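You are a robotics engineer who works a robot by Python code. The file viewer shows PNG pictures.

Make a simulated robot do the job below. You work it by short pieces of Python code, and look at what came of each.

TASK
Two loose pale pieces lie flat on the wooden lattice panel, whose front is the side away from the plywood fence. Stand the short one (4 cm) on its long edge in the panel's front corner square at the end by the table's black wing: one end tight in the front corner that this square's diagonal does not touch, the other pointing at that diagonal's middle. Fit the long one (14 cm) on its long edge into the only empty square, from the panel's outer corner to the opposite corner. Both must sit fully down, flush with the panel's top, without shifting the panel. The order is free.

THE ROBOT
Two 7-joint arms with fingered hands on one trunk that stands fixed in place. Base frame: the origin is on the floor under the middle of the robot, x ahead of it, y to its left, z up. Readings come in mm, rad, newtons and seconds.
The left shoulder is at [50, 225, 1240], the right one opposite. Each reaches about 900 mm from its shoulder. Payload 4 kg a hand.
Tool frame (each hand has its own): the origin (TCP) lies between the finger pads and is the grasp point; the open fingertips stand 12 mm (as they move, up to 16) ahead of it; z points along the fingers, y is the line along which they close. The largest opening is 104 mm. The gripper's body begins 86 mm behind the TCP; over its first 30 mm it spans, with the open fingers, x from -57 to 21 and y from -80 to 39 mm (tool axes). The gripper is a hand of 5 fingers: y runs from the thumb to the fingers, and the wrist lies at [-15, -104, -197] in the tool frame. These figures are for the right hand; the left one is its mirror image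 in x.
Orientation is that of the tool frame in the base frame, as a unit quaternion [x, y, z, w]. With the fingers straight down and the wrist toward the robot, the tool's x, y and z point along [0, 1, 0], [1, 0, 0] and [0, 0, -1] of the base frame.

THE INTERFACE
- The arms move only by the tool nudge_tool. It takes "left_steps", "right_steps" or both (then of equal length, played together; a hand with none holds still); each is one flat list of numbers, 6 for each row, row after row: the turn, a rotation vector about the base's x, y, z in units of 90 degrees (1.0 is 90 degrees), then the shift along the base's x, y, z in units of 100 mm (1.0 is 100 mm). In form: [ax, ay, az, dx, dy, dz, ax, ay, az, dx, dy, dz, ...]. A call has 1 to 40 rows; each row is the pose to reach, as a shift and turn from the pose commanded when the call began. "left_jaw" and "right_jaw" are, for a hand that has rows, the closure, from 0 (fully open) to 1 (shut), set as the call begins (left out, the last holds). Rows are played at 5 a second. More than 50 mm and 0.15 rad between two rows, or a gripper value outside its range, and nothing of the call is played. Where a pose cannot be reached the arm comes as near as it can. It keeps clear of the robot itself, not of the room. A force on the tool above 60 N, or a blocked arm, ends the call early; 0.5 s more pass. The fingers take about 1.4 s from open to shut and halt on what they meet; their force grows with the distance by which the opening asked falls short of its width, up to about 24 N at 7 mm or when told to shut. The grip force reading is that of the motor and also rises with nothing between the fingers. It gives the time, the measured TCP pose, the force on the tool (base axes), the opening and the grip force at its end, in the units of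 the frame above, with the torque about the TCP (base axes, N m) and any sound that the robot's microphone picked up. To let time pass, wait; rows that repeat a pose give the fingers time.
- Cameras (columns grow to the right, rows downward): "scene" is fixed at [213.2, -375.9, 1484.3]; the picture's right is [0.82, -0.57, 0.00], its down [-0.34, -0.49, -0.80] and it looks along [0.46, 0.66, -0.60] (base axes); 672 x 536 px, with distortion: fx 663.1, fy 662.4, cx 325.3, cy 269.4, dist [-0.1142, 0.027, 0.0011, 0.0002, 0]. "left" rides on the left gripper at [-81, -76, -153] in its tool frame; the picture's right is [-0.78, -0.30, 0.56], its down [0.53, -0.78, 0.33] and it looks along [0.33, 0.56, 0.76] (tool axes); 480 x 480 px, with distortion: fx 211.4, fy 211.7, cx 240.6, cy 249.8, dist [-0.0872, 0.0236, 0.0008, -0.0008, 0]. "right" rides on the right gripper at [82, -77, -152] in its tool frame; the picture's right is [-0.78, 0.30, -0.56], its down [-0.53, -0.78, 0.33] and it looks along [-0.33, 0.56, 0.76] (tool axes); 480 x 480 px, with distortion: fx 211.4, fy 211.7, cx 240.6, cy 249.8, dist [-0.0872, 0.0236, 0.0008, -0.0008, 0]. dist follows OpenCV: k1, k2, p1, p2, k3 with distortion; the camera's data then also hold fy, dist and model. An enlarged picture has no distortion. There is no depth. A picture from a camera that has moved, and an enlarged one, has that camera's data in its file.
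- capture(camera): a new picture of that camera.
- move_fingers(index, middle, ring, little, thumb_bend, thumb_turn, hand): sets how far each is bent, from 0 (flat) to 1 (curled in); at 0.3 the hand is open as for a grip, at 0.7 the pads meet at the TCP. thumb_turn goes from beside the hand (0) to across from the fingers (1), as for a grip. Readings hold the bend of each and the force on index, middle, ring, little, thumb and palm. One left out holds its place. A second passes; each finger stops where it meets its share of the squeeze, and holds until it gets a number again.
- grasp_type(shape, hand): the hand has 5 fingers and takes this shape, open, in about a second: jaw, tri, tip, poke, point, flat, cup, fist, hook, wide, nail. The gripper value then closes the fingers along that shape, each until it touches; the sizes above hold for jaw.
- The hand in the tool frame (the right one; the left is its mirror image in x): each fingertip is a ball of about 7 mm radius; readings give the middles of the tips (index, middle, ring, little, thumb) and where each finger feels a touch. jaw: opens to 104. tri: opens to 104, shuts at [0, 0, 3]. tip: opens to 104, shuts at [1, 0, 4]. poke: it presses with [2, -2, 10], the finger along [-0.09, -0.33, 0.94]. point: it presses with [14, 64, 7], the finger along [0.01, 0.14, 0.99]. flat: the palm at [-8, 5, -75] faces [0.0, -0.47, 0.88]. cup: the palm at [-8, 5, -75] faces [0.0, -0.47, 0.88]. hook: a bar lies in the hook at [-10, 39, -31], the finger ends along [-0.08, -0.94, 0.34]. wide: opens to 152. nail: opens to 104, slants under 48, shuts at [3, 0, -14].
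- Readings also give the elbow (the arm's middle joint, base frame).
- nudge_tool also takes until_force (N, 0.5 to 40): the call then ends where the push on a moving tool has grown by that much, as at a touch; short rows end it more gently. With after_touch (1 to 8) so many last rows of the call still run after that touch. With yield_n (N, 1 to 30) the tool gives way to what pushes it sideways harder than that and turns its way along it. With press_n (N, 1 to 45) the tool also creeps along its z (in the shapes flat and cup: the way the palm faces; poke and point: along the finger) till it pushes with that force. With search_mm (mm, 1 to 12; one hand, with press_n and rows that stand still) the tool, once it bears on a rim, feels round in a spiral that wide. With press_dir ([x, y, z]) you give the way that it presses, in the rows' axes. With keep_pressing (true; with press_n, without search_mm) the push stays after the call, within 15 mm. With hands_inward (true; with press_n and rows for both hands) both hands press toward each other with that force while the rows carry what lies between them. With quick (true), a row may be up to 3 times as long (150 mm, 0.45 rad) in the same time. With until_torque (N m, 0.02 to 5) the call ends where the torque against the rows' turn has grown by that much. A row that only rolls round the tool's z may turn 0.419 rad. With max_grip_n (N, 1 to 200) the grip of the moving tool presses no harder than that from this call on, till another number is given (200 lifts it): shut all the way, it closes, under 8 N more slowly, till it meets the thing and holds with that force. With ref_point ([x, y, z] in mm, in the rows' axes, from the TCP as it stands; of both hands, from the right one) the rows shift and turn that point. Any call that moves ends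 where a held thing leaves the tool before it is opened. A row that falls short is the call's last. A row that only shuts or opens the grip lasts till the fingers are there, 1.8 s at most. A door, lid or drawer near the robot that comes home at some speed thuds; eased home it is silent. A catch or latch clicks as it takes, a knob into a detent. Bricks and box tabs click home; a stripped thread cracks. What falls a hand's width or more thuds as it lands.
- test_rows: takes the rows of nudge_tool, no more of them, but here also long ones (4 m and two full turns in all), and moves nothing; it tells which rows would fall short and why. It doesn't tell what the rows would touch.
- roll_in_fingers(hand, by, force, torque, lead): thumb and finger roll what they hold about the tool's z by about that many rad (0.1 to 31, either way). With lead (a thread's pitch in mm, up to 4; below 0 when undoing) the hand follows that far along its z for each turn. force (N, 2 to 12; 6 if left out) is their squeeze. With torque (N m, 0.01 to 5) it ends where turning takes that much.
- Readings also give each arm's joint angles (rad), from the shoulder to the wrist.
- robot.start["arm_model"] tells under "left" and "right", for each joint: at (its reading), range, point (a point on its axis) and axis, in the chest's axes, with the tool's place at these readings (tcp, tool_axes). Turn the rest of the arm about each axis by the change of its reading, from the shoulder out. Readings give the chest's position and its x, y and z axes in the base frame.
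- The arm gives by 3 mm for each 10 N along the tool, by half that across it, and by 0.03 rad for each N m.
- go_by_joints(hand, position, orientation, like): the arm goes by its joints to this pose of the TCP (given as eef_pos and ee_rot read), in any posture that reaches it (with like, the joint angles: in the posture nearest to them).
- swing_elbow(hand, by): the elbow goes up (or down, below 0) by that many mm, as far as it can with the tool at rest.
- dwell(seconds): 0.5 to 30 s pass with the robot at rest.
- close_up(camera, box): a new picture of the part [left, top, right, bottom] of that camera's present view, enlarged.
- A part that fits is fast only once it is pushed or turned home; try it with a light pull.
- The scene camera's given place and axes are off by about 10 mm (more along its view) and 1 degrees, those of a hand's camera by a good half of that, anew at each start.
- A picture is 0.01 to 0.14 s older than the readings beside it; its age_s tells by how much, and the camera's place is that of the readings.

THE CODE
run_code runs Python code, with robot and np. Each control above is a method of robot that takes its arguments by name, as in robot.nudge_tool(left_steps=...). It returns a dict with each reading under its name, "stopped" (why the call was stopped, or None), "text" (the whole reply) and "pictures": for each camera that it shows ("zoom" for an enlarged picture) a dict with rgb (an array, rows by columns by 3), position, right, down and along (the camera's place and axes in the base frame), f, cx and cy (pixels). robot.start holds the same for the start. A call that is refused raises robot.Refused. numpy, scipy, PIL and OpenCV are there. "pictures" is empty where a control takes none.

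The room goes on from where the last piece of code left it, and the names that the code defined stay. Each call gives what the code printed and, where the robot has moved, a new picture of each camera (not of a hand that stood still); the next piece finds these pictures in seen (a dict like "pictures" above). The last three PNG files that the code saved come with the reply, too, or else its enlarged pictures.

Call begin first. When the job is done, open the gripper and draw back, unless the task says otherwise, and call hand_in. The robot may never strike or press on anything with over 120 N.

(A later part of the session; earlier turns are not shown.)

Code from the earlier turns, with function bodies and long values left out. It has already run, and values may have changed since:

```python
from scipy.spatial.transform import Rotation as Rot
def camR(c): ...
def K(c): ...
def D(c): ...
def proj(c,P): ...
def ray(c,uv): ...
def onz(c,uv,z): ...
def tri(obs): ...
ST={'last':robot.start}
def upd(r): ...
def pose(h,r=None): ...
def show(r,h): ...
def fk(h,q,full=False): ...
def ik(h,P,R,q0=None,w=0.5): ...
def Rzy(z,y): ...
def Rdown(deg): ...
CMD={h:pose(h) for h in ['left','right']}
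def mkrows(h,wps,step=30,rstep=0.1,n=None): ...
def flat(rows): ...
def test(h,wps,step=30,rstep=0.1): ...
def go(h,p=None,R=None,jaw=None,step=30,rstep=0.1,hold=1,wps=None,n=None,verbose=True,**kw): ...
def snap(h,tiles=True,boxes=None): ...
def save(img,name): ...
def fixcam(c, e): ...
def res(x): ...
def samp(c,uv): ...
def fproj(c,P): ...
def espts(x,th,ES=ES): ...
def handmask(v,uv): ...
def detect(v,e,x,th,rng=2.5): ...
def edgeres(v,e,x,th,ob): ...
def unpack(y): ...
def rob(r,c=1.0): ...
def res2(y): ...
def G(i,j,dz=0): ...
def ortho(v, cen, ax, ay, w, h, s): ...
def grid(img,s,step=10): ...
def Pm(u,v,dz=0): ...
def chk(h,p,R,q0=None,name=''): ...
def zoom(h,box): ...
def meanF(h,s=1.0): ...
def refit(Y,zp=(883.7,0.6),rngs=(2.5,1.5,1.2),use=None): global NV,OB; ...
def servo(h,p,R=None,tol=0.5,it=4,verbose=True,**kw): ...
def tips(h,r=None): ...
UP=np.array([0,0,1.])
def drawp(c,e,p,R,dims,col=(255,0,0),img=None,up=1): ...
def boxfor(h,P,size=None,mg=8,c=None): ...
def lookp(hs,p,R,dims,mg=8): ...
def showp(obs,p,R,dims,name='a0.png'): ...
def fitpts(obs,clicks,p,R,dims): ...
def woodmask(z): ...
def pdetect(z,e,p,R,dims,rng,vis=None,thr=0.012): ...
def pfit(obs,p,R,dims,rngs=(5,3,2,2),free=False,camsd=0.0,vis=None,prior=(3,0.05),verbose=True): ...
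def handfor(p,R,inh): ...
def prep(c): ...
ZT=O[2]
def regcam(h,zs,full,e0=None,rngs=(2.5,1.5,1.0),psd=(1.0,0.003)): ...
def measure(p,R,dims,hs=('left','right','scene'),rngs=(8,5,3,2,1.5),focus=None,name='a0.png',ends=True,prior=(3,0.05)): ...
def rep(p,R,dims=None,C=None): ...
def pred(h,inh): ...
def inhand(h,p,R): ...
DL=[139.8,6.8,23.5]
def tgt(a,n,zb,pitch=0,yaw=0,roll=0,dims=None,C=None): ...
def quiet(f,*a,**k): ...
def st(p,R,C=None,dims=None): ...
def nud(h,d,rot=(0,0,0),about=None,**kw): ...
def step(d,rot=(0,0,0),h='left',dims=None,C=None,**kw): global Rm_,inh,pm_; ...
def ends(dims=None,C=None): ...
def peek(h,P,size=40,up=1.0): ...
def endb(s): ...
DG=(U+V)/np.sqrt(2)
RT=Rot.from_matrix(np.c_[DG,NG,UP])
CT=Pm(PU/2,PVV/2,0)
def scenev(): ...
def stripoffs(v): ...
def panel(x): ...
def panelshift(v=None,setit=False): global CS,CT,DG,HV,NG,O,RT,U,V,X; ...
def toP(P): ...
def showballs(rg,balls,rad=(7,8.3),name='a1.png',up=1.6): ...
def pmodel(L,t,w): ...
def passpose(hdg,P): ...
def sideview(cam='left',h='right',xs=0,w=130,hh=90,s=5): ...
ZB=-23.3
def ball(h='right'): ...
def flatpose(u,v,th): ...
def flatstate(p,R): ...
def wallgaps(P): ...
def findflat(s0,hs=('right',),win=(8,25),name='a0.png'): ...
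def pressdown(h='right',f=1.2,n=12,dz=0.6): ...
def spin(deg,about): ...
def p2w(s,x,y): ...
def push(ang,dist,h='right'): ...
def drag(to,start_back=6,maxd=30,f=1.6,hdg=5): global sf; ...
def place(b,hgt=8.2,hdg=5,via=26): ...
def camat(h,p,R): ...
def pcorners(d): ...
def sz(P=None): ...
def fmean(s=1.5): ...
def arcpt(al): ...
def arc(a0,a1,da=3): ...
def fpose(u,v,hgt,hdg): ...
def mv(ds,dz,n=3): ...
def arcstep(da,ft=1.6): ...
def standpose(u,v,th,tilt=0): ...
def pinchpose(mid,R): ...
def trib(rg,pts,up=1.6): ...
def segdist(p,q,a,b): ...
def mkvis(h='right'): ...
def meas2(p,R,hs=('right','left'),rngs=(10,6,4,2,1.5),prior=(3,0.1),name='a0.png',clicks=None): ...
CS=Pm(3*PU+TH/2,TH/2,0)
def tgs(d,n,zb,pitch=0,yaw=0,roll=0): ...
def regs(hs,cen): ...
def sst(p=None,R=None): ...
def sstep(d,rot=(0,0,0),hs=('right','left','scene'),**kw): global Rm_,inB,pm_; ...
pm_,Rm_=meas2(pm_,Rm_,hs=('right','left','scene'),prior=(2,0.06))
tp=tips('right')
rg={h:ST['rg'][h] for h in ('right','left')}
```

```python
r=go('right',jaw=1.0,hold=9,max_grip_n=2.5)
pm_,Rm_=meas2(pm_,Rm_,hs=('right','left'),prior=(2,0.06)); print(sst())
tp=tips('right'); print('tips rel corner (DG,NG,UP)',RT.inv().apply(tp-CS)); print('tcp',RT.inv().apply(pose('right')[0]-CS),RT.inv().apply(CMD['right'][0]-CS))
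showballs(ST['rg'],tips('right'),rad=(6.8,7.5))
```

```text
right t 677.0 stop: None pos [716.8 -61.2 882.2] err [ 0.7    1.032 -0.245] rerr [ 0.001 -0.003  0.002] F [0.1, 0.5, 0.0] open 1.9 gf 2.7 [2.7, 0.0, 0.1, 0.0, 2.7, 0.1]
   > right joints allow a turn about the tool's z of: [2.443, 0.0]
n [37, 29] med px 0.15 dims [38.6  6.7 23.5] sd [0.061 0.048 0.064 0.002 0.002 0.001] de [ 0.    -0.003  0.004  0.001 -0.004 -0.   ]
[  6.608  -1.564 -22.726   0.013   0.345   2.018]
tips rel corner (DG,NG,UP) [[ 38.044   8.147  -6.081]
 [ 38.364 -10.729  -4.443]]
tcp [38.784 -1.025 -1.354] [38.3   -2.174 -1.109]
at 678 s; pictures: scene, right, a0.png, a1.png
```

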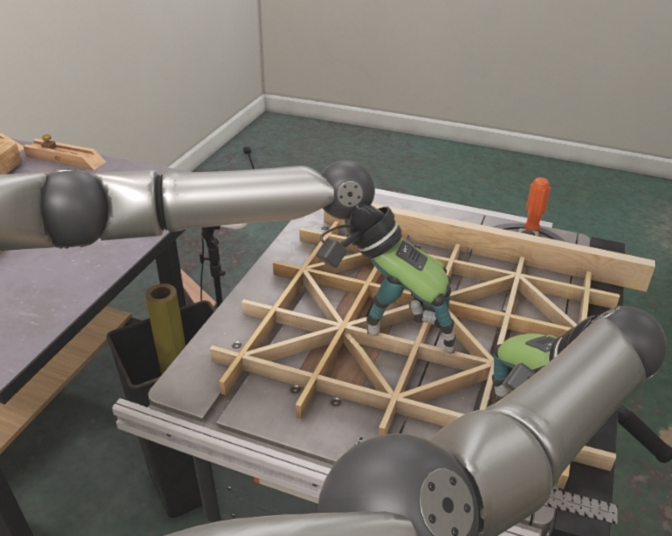

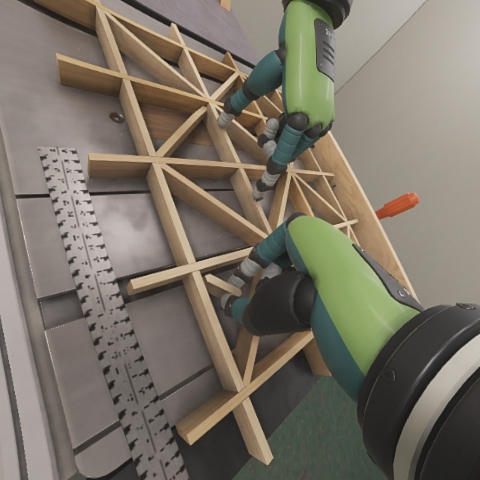

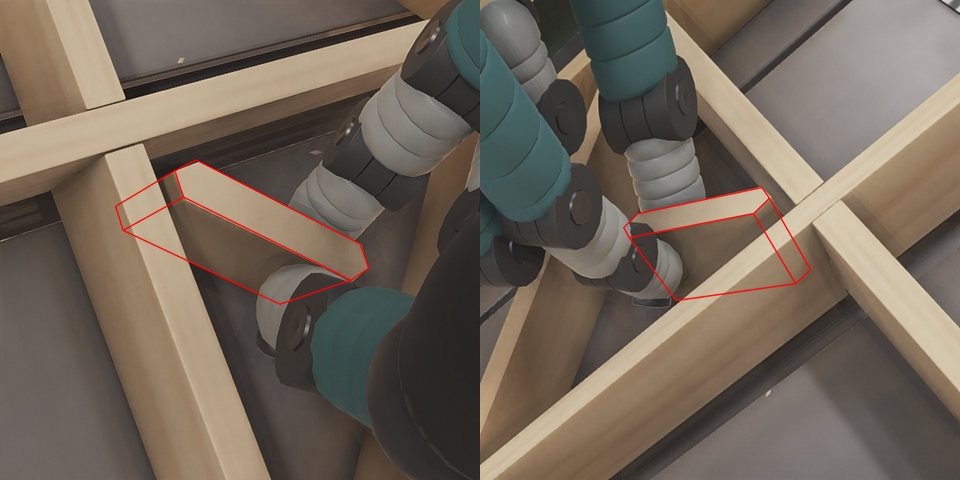

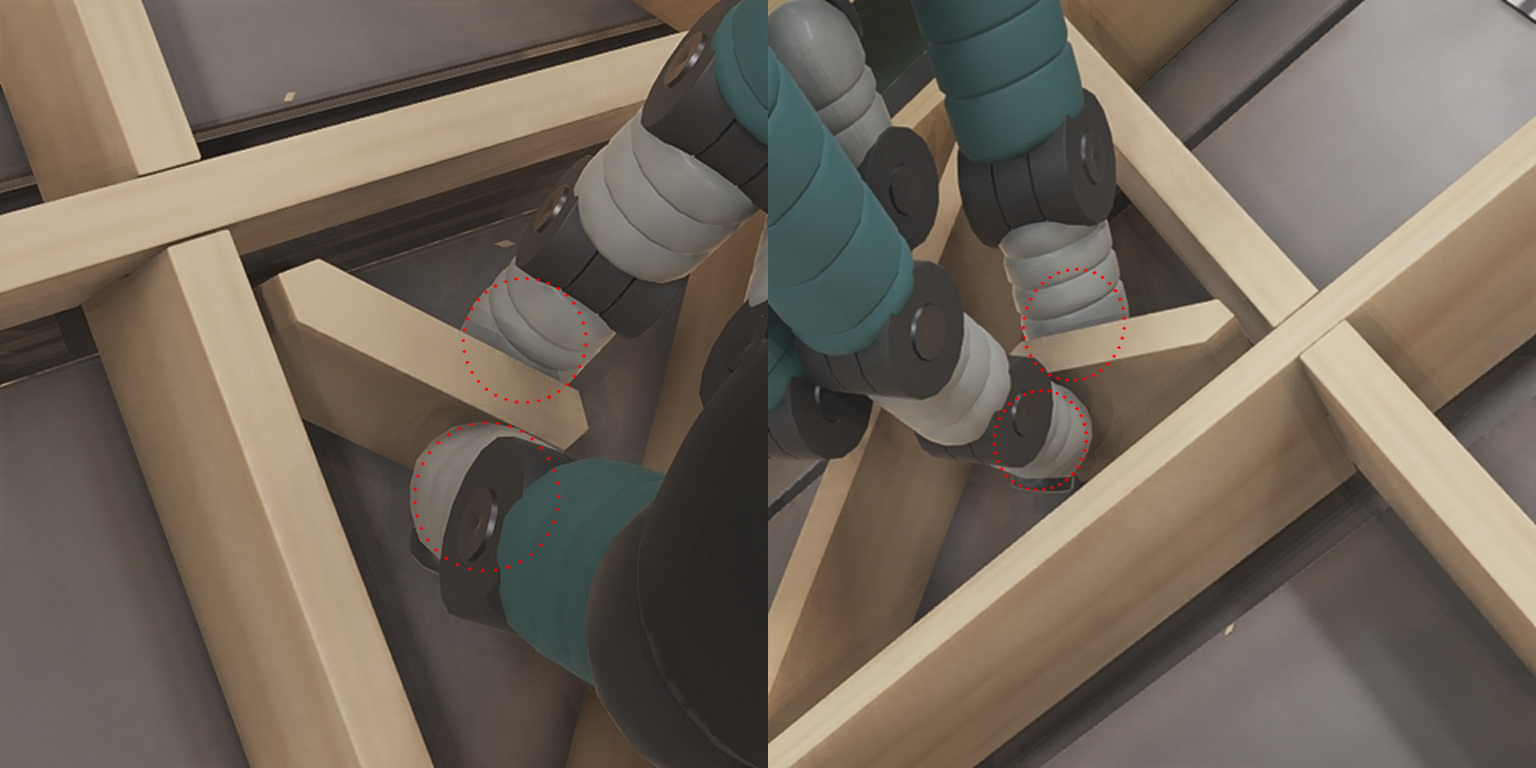

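```python
s=sstep([-3.2,1.4,-0.3],[0,0,-1.5],hs=('right','left'),n=4)
print('tcp',RT.inv().apply(pose('right')[0]-CS),RT.inv().apply(CMD['right'][0]-CS))
```

```text
n [40, 28] med px 0.18 dims [38.6  6.7 23.5] sd [0.063 0.048 0.065 0.002 0.002 0.001] de [-0.023 -0.006  0.001 -0.022 -0.007  0.005]
cmd [-3.2  1.4 -0.3] [ 0.   0.  -1.5] got [-3.106  1.572 -0.568  0.005 -0.097 -1.143] 
    gap,n,bottom,roll,pitch,yaw [  3.502   0.008 -23.294   0.017   0.249   0.875] F [-0.137  0.075 -0.05 ] None [2.6, 0.1, 0.0, 0.0, 2.7, 0.0] [1.204, 0.072, -0.915, 0.4, 1.503, -1.178, -1.241]
tcp [36.725  0.093 -2.054] [35.079 -1.099 -1.409]
at 683 s; pictures: scene, a0.png
```

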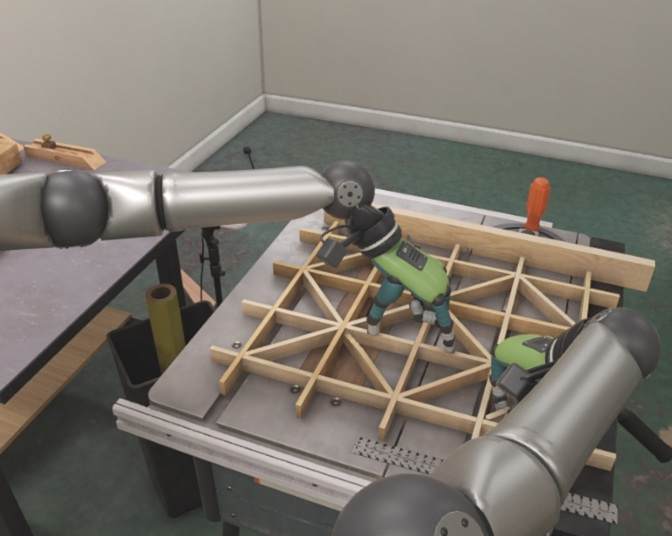

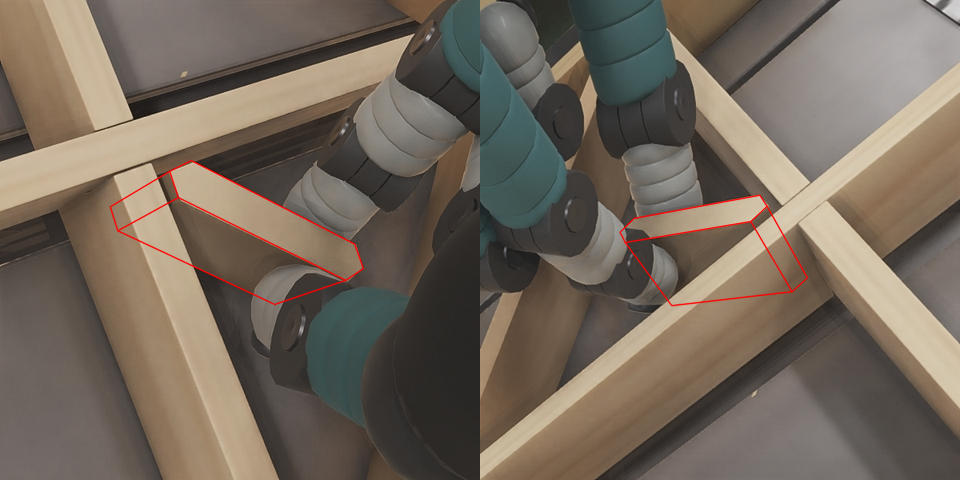

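```python
s=sstep([-2.7,0.05,0.0],[0,0,-0.5],hs=('right','left'),n=4)
print('tcp',RT.inv().apply(pose('right')[0]-CS),RT.inv().apply(CMD['right'][0]-CS))
```

```text
n [35, 26] med px 0.23 dims [38.6  6.7 23.5] sd [0.073 0.05  0.066 0.002 0.002 0.002] de [-0.032 -0.006  0.    -0.031 -0.008  0.006]
cmd [-2.7   0.05  0.  ] [ 0.   0.  -0.5] got [-2.545 -0.037 -0.13  -0.2   -0.076 -0.506] 
    gap,n,bottom,roll,pitch,yaw [  0.957  -0.029 -23.424  -0.183   0.172   0.37 ] F [ 0.025 -0.127  0.13 ] None [2.7, 0.1, 0.1, 0.0, 2.6, 0.0] [1.185, 0.096, -0.92, 0.464, 1.494, -1.171, -1.197]
tcp [32.587 -0.122 -2.654] [32.369 -1.156 -1.409]
at 688 s; pictures: scene, a0.png
```

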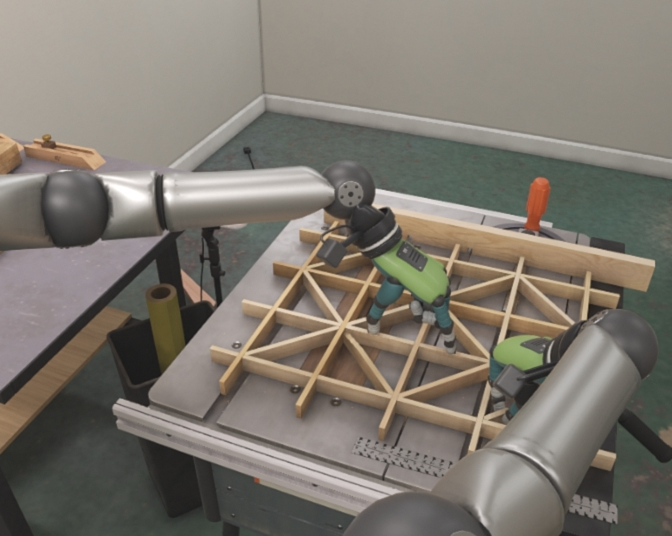

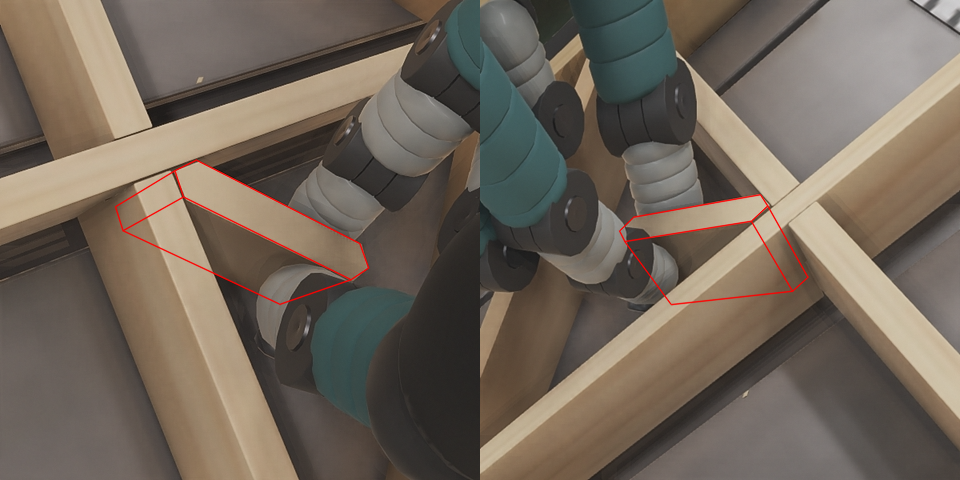

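```python
s=sstep([-1.1,0.0,-0.25],[0,0,-0.2],hs=('right','left'),n=3)
print('tcp',RT.inv().apply(pose('right')[0]-CS),RT.inv().apply(CMD['right'][0]-CS))
save(np.hstack([peek('right',CS+DG*4,40),peek('left',CS+DG*4,36)]),'a1.png')
```

```text
n [33, 25] med px 0.17 dims [38.6  6.7 23.5] sd [0.071 0.05  0.066 0.002 0.002 0.002] de [-0.003 -0.004  0.002 -0.001 -0.005  0.001]
cmd [-1.1   0.   -0.25] [ 0.   0.  -0.2] got [-0.485  0.203  0.122 -0.066 -0.422  0.094] 
    gap,n,bottom,roll,pitch,yaw [  0.471   0.174 -23.302  -0.249  -0.249   0.463] F [-0.004 -0.082  0.04 ] None [2.6, 0.1, 0.0, 0.0, 2.8, 0.0] [1.176, 0.106, -0.922, 0.494, 1.487, -1.166, -1.173]
tcp [31.155 -0.103 -1.754] [31.265 -1.198 -1.659]
at 695 s; pictures: scene, a0.png, a1.png
```

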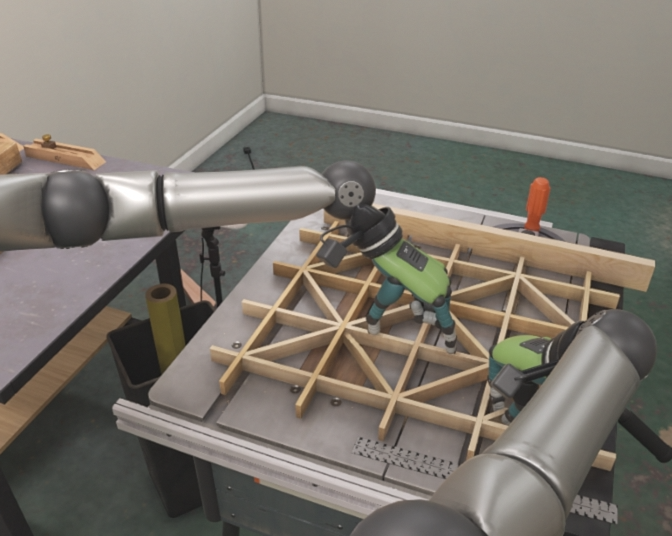

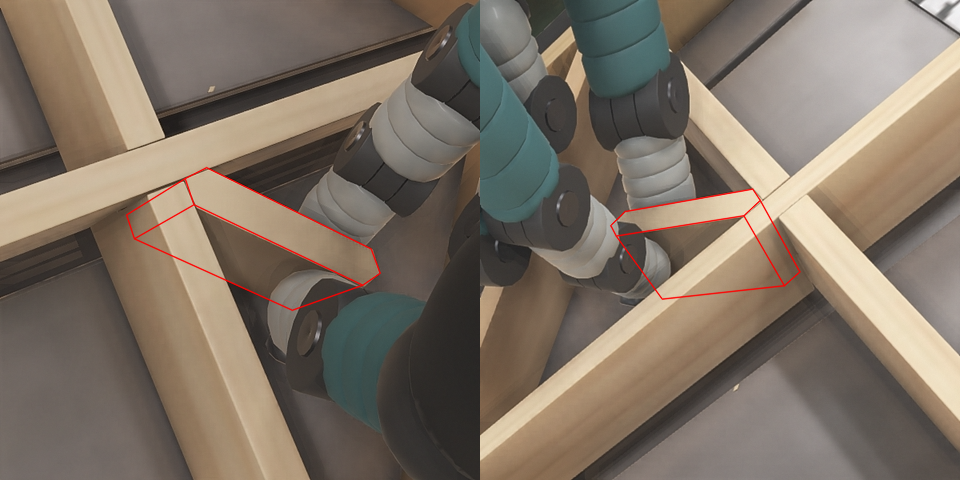

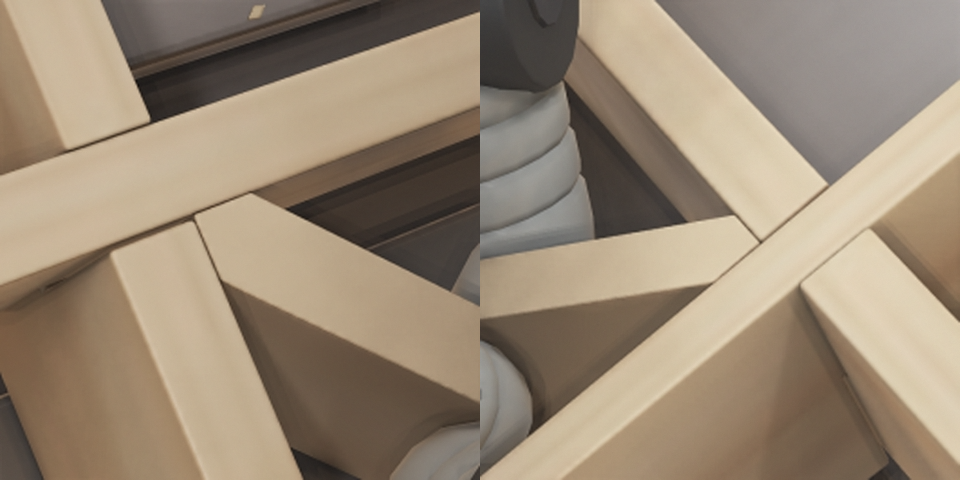

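```python
s=sstep([-0.7,-0.1,-0.2],[0,0,0],hs=('right','left'),n=3,hold=8)
print('tcp',RT.inv().apply(pose('right')[0]-CS),RT.inv().apply(CMD['right'][0]-CS))
save(np.hstack([peek('right',CS+DG*4,40),peek('left',CS+DG*4,36)]),'a1.png')
```

```text
n [30, 26] med px 0.14 dims [38.6  6.7 23.5] sd [0.077 0.057 0.065 0.003 0.002 0.002] de [ 0.008 -0.004  0.007  0.009 -0.006 -0.003]
cmd [-0.7 -0.1 -0.2] [0 0 0] got [-0.089 -0.223 -0.105 -1.22   0.295  0.087] 
    gap,n,bottom,roll,pitch,yaw [  0.383  -0.049 -23.407  -1.469   0.046   0.551] F [ 1.5  -0.21  0.57] None [2.6, 0.0, 0.0, 0.0, 2.8, 0.0] [1.173, 0.112, -0.923, 0.506, 1.485, -1.164, -1.166]
tcp [29.253  0.231 -1.854] [30.565 -1.298 -1.859]
at 702 s; pictures: scene, a0.png, a1.png
```

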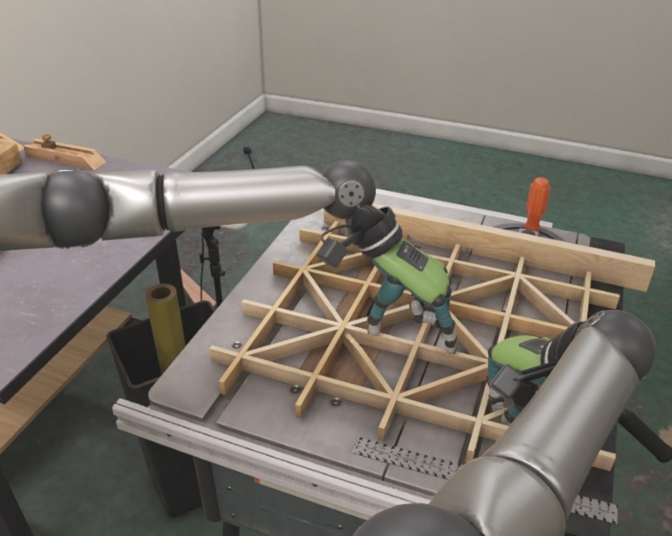

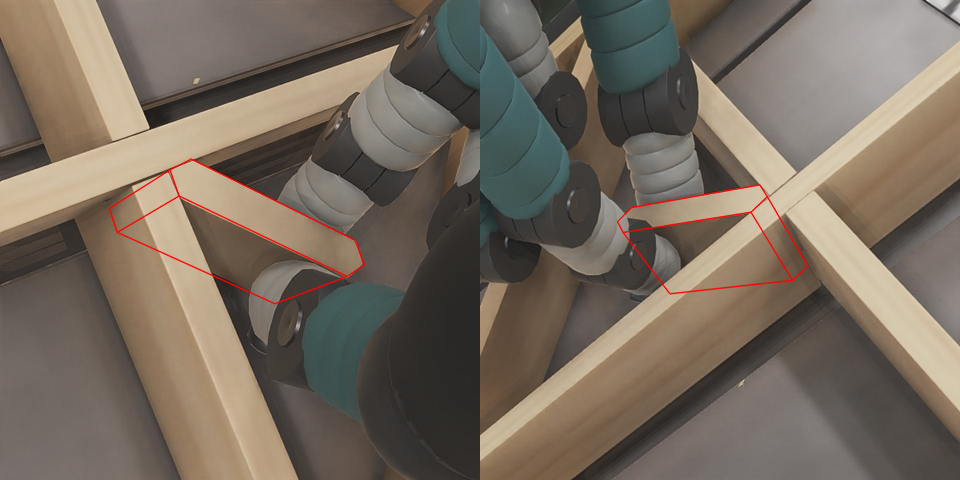

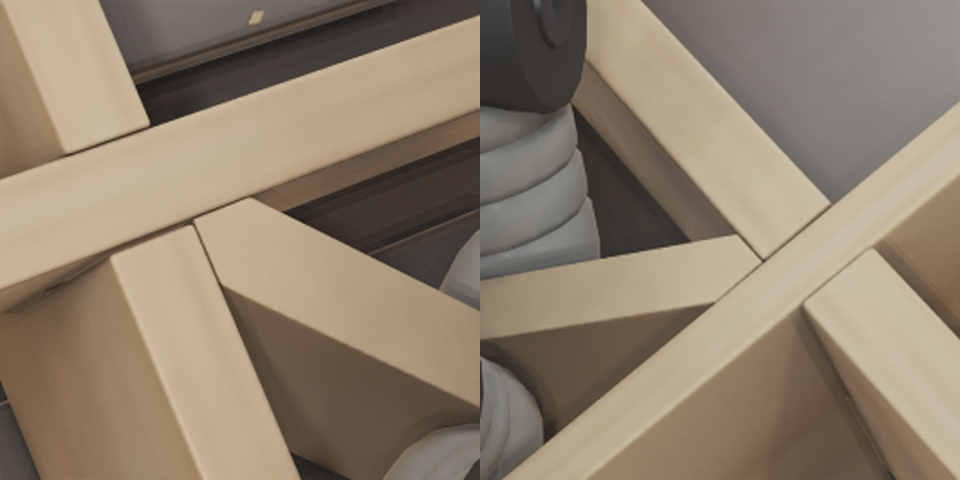

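```python
r=go('right',jaw=0.895,hold=5)
pm_,Rm_=meas2(pm_,Rm_,hs=('right','left'),prior=(2,0.06)); print(sst())
tp=tips('right'); print('tips rel corner (DG,NG,UP)',RT.inv().apply(tp-CS))
save(np.hstack([peek('right',CS+DG*4,40),peek('left',CS+DG*4,36)]),'a1.png')
```

```text
right t 706.2 stop: None pos [707.4 -58.  881.6] err [-1.287  1.856 -0.095] rerr [ 0.002 -0.007 -0.   ] F [-0.1, -0.3, 0.2] open 8.6 gf 0.1 [0.0, 0.0, 0.1, 0.0, 0.0, 0.0]
   > right joints allow a turn about the tool's z of: [2.443, 0.0]
n [39, 27] med px 0.13 dims [38.6  6.7 23.5] sd [0.069 0.056 0.066 0.003 0.002 0.001] de [-0.013 -0.004  0.003 -0.012 -0.006  0.001]
[  0.644  -0.146 -23.611  -1.586   0.063   0.801]
tips rel corner (DG,NG,UP) [[ 28.948  13.162  -6.744]
 [ 28.673 -13.155  -4.986]]
at 709 s; pictures: scene, right, a0.png, a1.png
```

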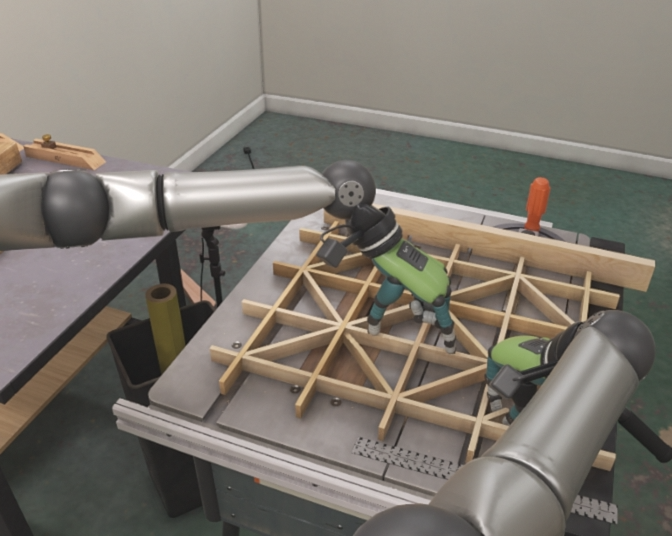

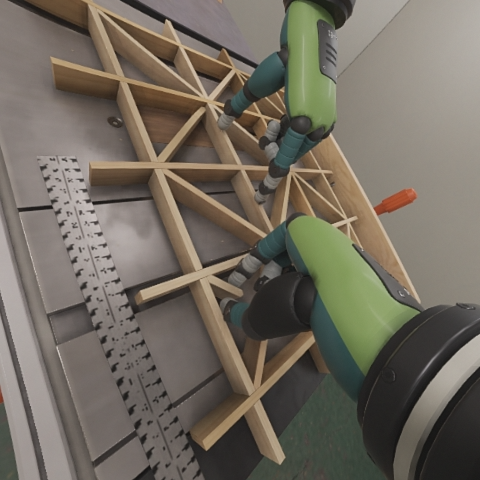

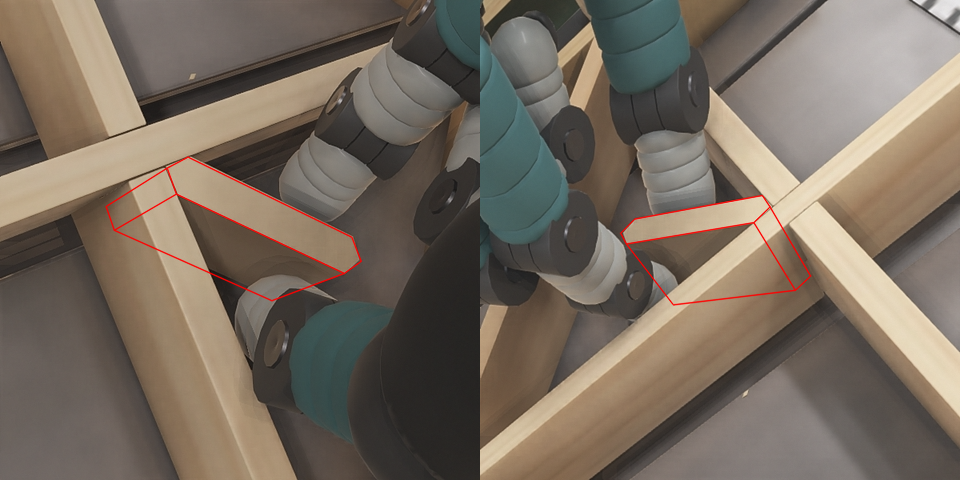

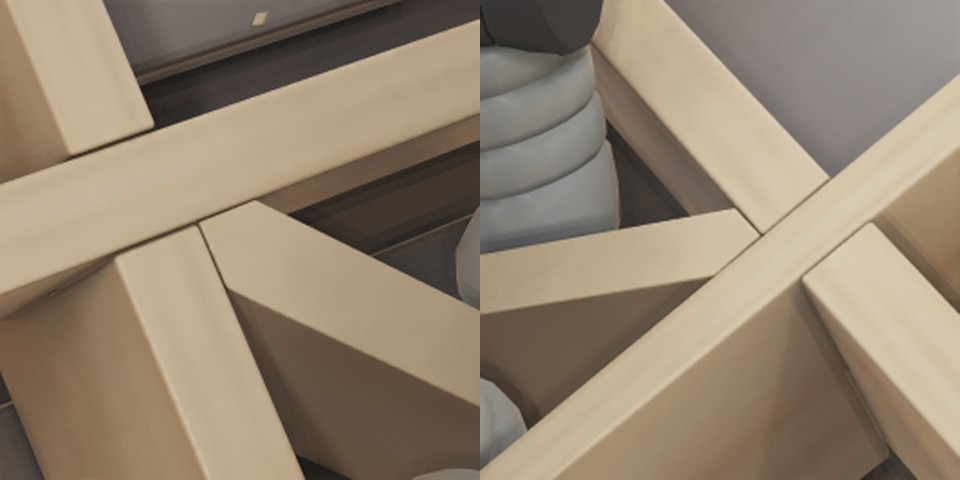

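```python
p,R=CMD['right']
r=go('right',p+RT.apply([2.5,0.5,18]),step=3,hold=2)
r=go('right',CMD['right'][0]+RT.apply([-4,0,22]),step=8,hold=3)
pm_,Rm_=meas2(pm_,Rm_,hs=('right','left'),prior=(2,0.06)); print(sst())
save(np.hstack([peek('right',CS+DG*20,80),peek('left',CS+DG*20,70)]),'a1.png')
```

```text
right t 712.8 stop: None pos [710.9 -58.8 899.5] err [-0.337  1.056 -0.195] rerr [ 0.002 -0.007 -0.   ] F [0.3, -0.7, -0.2] open 8.6 gf 0.1 [0.0, 0.0, 0.0, 0.0, 0.1, 0.0]
   > right joints allow a turn about the tool's z of: [2.443, 0.0]
right t 714.5 stop: None pos [707.2 -57.2 921.2] err [-0.115  1.872 -0.495] rerr [ 0.002 -0.007 -0.   ] F [0.1, 0.1, -0.4] open 8.6 gf 0.1 [0.0, 0.0, 0.0, 0.1, 0.0, 0.0]
   > right joints allow a turn about the tool's z of: [2.618, -0.175]
n [41, 35] med px 0.17 dims [38.6  6.7 23.5] sd [0.061 0.048 0.072 0.002 0.002 0.002] de [-0.022 -0.006  0.003 -0.021 -0.009  0.003]
[  0.792  -0.009 -23.832  -0.031   0.04    0.747]
at 717 s; pictures: scene, right, a0.png, a1.png
```

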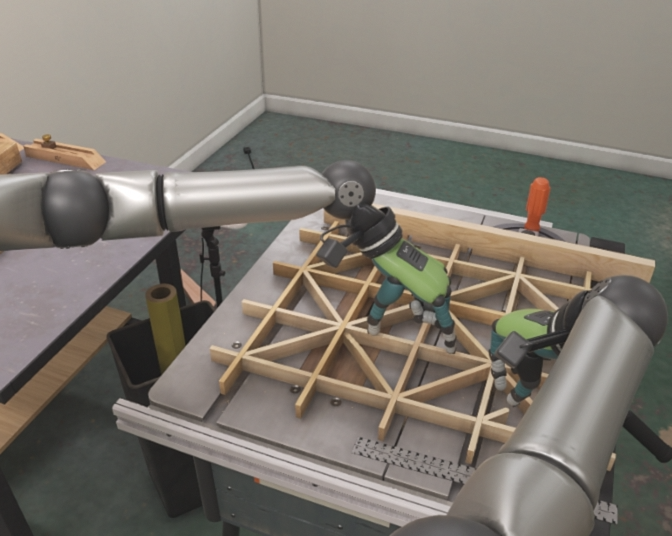

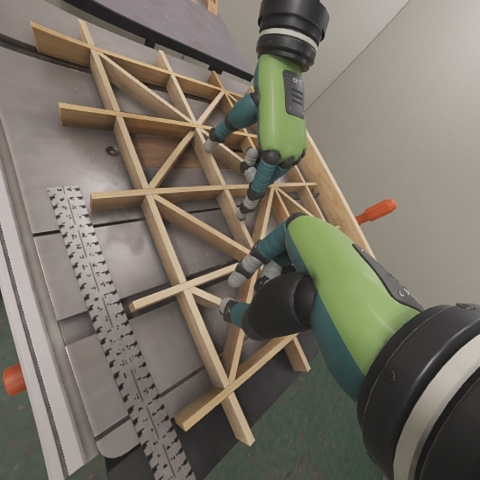

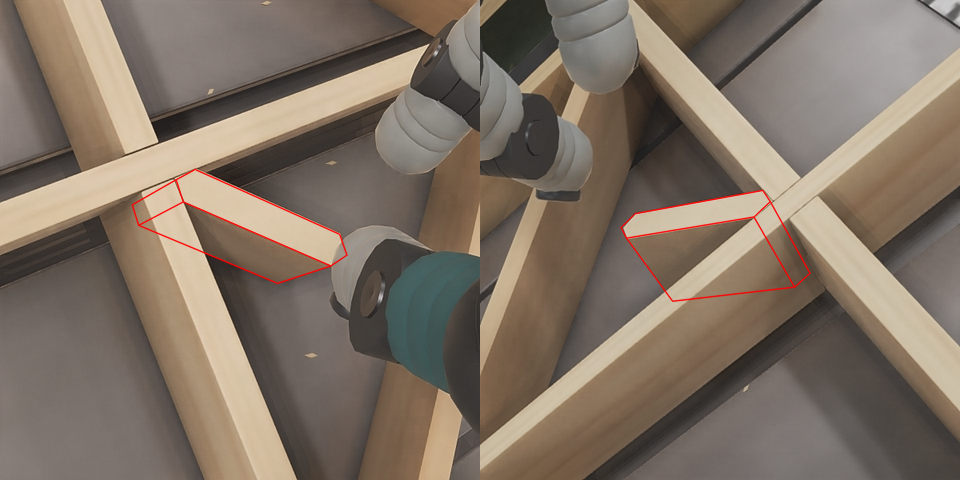

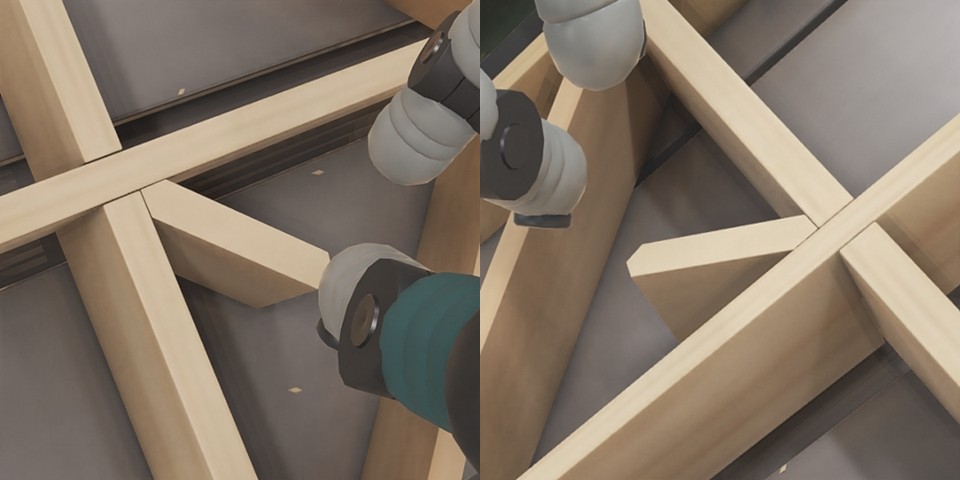

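```python
r=go('left',CMD['left'][0]+UP*12,step=2,hold=2)
r=go('left',CMD['left'][0]+UP*70,step=15,hold=2)
pm_,Rm_=meas2(pm_,Rm_,hs=('right','left'),prior=(2,0.06)); print(sst())
save(np.hstack([peek('right',CS+DG*20,80),peek('left',CS+DG*20,60)]),'a1.png')
```

```text
left t 720.6 stop: None pos [699.4 102.4 898.3] err [-1.11   0.309 -0.254] rerr [ 0.004  0.001 -0.001] F [0.1, -0.8, -0.3] open 92.1 gf 0.1 [0.0, 0.0, 0.0, 0.1, 0.0, 0.0]
   > left joints allow a turn about the tool's z of: [0.524, -2.443]
left t 722.2 stop: None pos [699.7 101.4 969.1] err [-0.81  -0.691  0.546] rerr [ 0.002  0.001 -0.001] F [0.1, -0.3, 0.1] open 92.1 gf 0.1 [0.1, 0.0, 0.0, 0.0, 0.1, 0.1]
   > left joints allow a turn about the tool's z of: [0.524, -2.443]
n [42, 33] med px 0.20 dims [38.6  6.7 23.5] sd [0.064 0.046 0.089 0.002 0.003 0.002] de [-0.047 -0.009 -0.002 -0.045 -0.01   0.009]
[  0.759   0.097 -23.754   0.044  -0.058   0.662]
at 725 s; pictures: scene, left, a0.png, a1.png
```

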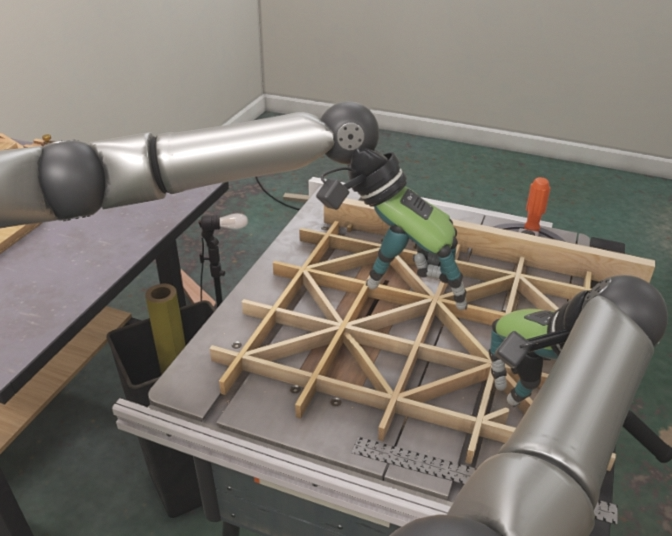

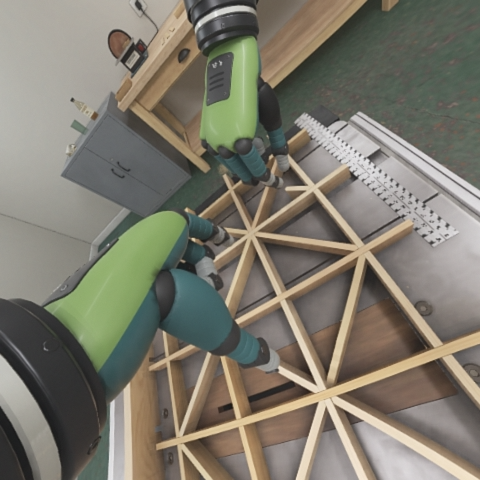

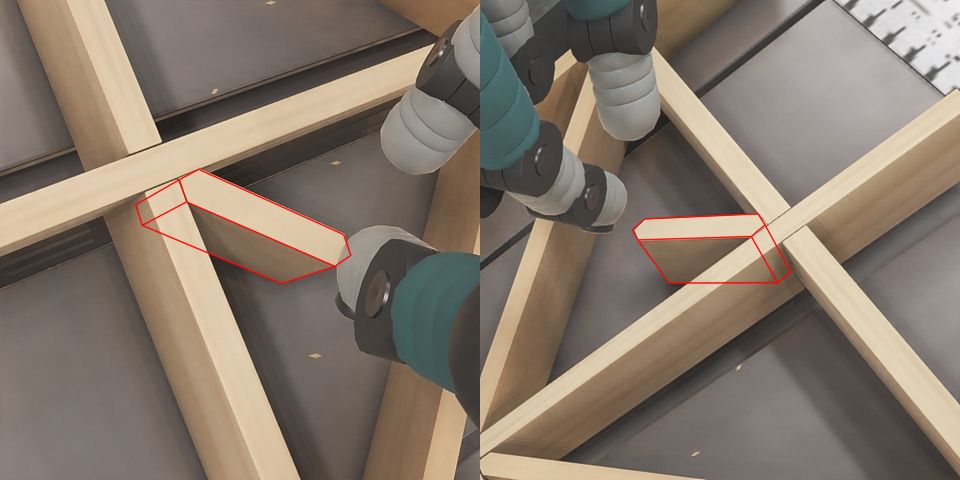

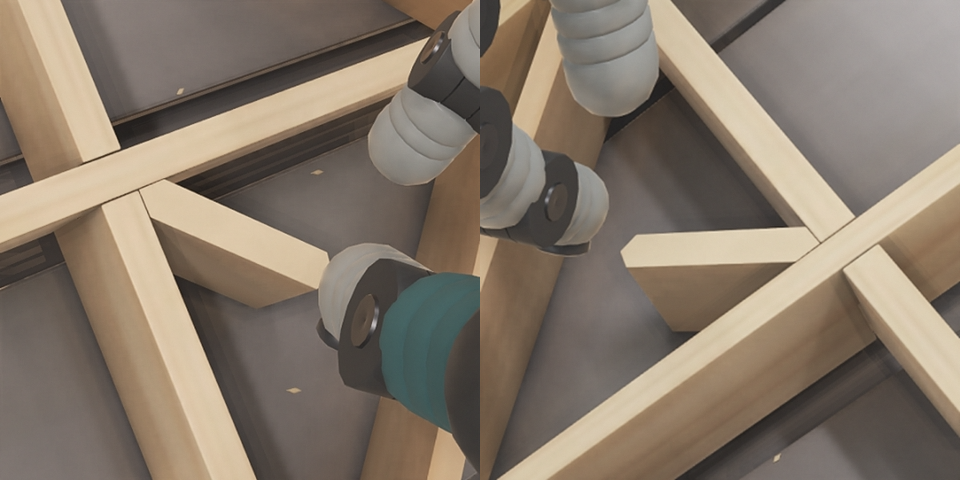

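```python
for h in ('left','right'):
    print(h,robot.start[h+'_eef_pos'],robot.start[h+'_ee_rot'],CMD[h][0],ST['last'][h+'_elbow'] if h+'_elbow' in ST['last'] else '')
p,R=CMD['right']
wr=[(p+[-20,0,70],R),(np.array([560,-170,1040.]),Rdown(50)),(np.array([430,-300,1060.]),Rdown(20))]
test('right',wr)
p,R=CMD['left']
wl=[(p+[-10,0,50],R),(np.array([560,230,1050.]),Rdown(15)),(np.array([430,300,1060.]),Rdown(0))]
test('left',wl)
print(Rdown(76).as_matrix(),Rdown(33.5).as_matrix())
```

```text
left [508.5, 321.2, 1081.2] [0.658, 0.753, 0.001, 0.0] [700.51  102.091 968.554] [361.1, 342.7, 1132.5]
right [631.2, -181.4, 1146.6] [0.658, 0.753, 0.0, 0.0] [707.315 -59.072 921.695] [380.6, -269.1, 1126.3]
every row is in reach
right fingertips at the last pose, as now bent (base frame): [[442.0, -293.0, 1055.0], [429.0, -307.0, 1107.0], [432.0, -324.0, 1116.0], [435.0, -335.0, 1122.0], [418.0, -303.0, 1057.0]]
every row is in reach
left fingertips at the last pose, as now bent (base frame): [[488.0, 300.0, 1058.0], [426.0, 309.0, 1107.0], [423.0, 325.0, 1115.0], [422.0, 336.0, 1121.0], [370.0, 300.0, 1058.0]]
[[-0.97   0.242  0.   ]
 [ 0.242  0.97   0.   ]
 [ 0.     0.    -1.   ]] [[-0.552  0.834  0.   ]
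 [ 0.834  0.552  0.   ]
 [ 0.     0.    -1.   ]]
at 727 s; pictures: scene
```

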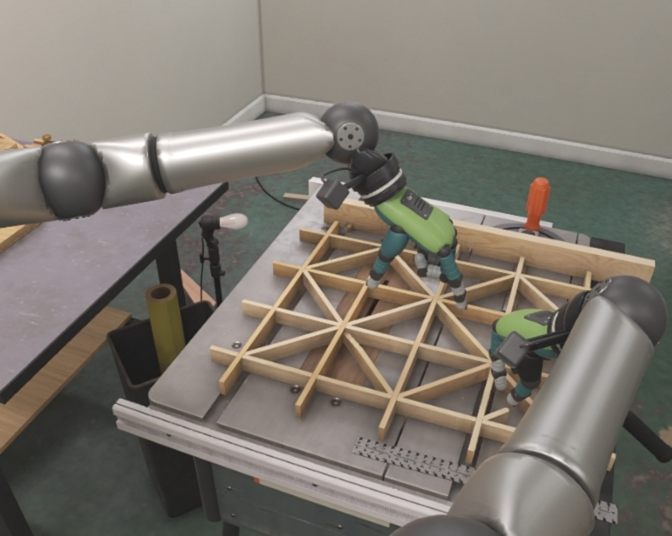

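```python
Rs=Rot.from_quat(robot.start['right_ee_rot'])
p,R=CMD['right']
wr=[(p+[-20,0,70],R),(np.array([631,-181,1146.]),Rs)]
rr=test('right',wr)
if 'every row' in rr['text']:
    r=go('right',wps=wr,hold=2)
    r=go('right',jaw=0.0,hold=6)
p,R=CMD['left']
wl=[(Pm(40,106,85),R)]
rr=test('left',wl)
if 'every row' in rr['text']:
    r=go('left',wps=wl,jaw=0.0,hold=3)
pl,Rl=measure(*tgt(0,0,ZB,dims=DL,C=CT) if False else (CT+UP*(-DL[2]/2),RT),DL,hs=('left','scene'),rngs=(4,3,2,1.5))
print('long: rel centre (DG,NG,UP)',RT.inv().apply(pl-CT),'top',pl[2]+DL[2]/2-ZT,'rot deg',np.degrees((RT.inv()*Rl).as_rotvec()),DL)
d=panelshift(); print(pcorners(d))
```

```text
every row is in reach
right fingertips at the last pose, as now bent (base frame): [[644.0, -177.0, 1141.0], [628.0, -188.0, 1193.0], [627.0, -204.0, 1202.0], [628.0, -216.0, 1208.0], [618.0, -181.0, 1143.0]]
right t 732.3 stop: None pos [ 630.8 -180.  1146.2] err [-0.2  1.   0.2] rerr [ 0.001 -0.008  0.003] F [-0.9, -0.3, 0.5] open 8.5 gf 0.0 [0.0, 0.0, 0.0, 0.1, 0.1, 0.0]
   > right joints allow a turn about the tool's z of: [2.443, -2.094]
right t 739.3 stop: None pos [ 631.1 -181.1 1147.3] err [ 0.1 -0.1  1.3] rerr [-0.002 -0.009  0.003] F [-0.7, 0.8, -0.2] open 97.9 gf 0.1 [0.0, 0.1, 0.1, 0.0, 0.1, 0.1]
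   > right joints allow a turn about the tool's z of: [2.443, -2.094]
every row is in reach
left fingertips at the last pose, as now bent (base frame): [[639.0, 190.0, 967.0], [612.0, 247.0, 1016.0], [624.0, 258.0, 1024.0], [633.0, 265.0, 1030.0], [574.0, 289.0, 967.0]]
left t 741.2 stop: None pos [607.9 237.9 968.7] err [ 0.659 -0.347  0.146] rerr [ 0.002  0.001 -0.001] F [0.3, -0.4, 0.8] open 92.1 gf 0.0 [0.1, 0.0, 0.0, 0.0, 0.0, 0.0]
   > left joints allow a turn about the tool's z of: [2.269, -3.491]
left reg n 120 med 0.064 de [-1.534  0.172  0.712  0.508 -3.005 -0.617]
scene reg n 165 med 0.018 de [ 1.018 -0.119  0.083  0.014  0.768  0.127]
long: rel centre (DG,NG,UP) [ -0.708  -0.341 -11.641] top 0.10897643096450338 rot deg [ 0.262  0.031 -0.014] [139.8, 6.8, 23.5]
panel since start: u,v mm, turn of u-rails, v-rails mrad [-1.166  0.157  2.113 -4.51 ] 228 med 0.017
[[-0.449  0.605]
 [-1.166  0.157]
 [-1.166  1.055]
 [ 0.273  0.157]
 [ 0.273  1.055]]
at 744 s; pictures: scene, right, left, a0.png
```

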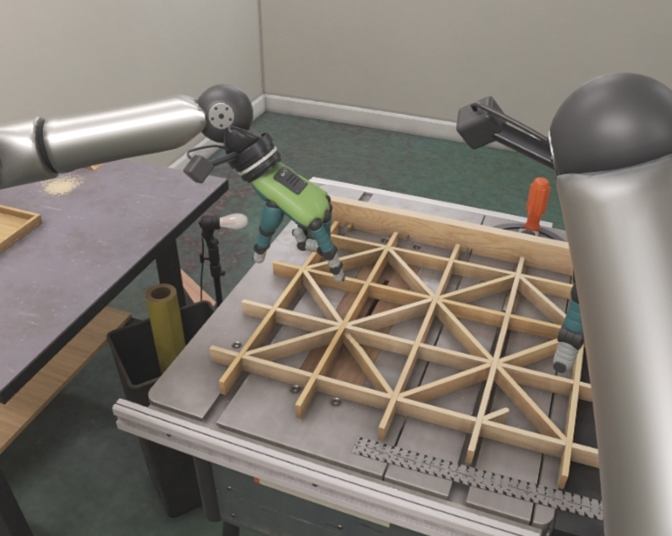

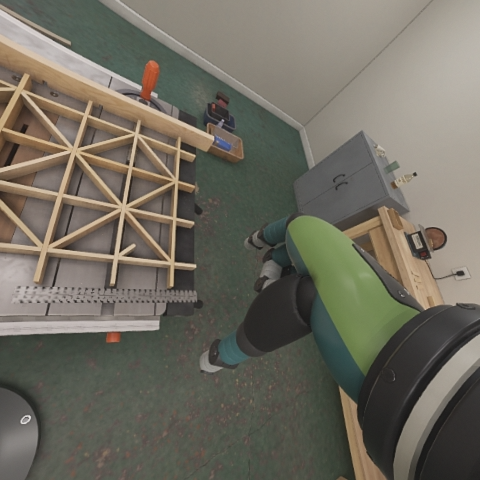

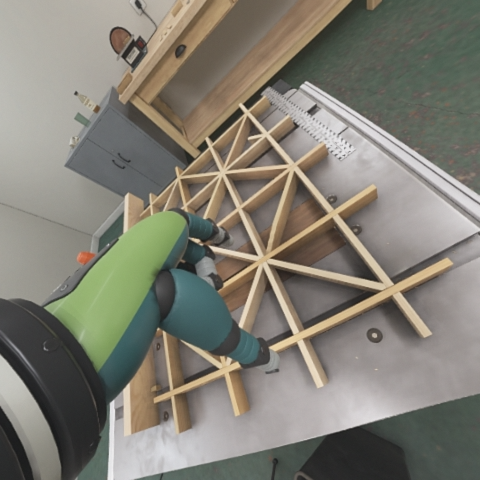

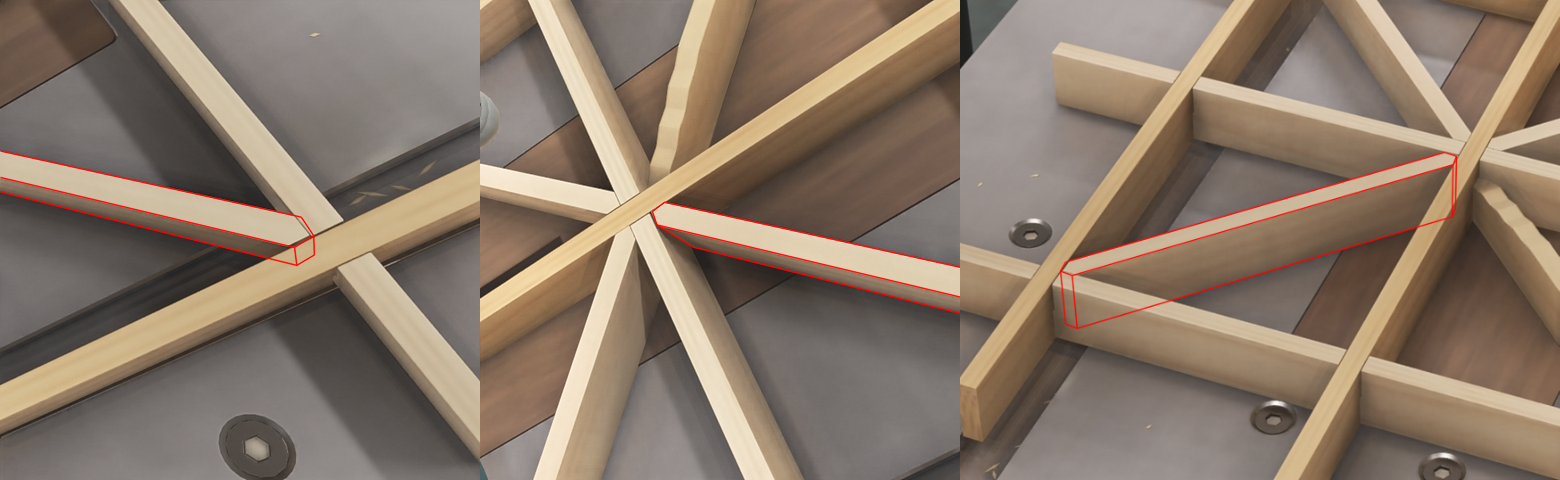

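```python
Rs=Rot.from_quat(robot.start['left_ee_rot'])
p,R=CMD['left']
wl=[(p+[0,0,50],R),(np.array([508.5,321,1081.]),Rs)]
rr=test('left',wl)
if 'every row' in rr['text']:
    r=go('left',wps=wl,hold=3)
r=upd(robot.dwell(seconds=3))
now=robot.capture(camera='scene')['pictures']['scene']
save(np.hstack([robot.start['pictures']['scene']['rgb'],now['rgb']]),'a0.png')
save(np.hstack([peek('scene',CS+DG*25,90),peek('scene',CT,130)]),'a1.png')
pm_,Rm_=meas2(pm_,Rm_,hs=('right','scene'),prior=(2,0.06),name='a2.png'); print(sst())
d=panelshift(); print(pcorners(d))
```

```text
every row is in reach
left fingertips at the last pose, as now bent (base frame): [[566.0, 329.0, 1079.0], [503.0, 330.0, 1128.0], [498.0, 345.0, 1136.0], [495.0, 356.0, 1142.0], [449.0, 313.0, 1079.0]]
left t 749.5 stop: None pos [ 507.2  320.7 1080.7] err [-1.3 -0.3 -0.3] rerr [-0.004 -0.002  0.006] F [-0.5, -0.3, -0.3] open 92.1 gf 0.0 [0.0, 0.1, 0.1, 0.0, 0.0, 0.0]
   > left joints allow a turn about the tool's z of: [3.665, -2.094]
n [28, 43] med px 0.17 dims [38.6  6.7 23.5] sd [0.138 0.075 0.187 0.002 0.003 0.003] de [-0.     0.006  0.002  0.001 -0.006  0.003]
[  0.13   -0.236 -22.841   0.412  -0.658   0.299]
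panel since start: u,v mm, turn of u-rails, v-rails mrad [-1.168  0.172  2.069 -4.549] 237 med 0.017
[[-0.445  0.611]
 [-1.168  0.172]
 [-1.168  1.051]
 [ 0.283  0.172]
 [ 0.283  1.051]]
at 756 s; pictures: scene, left, a0.png, a1.png, a2.png
```

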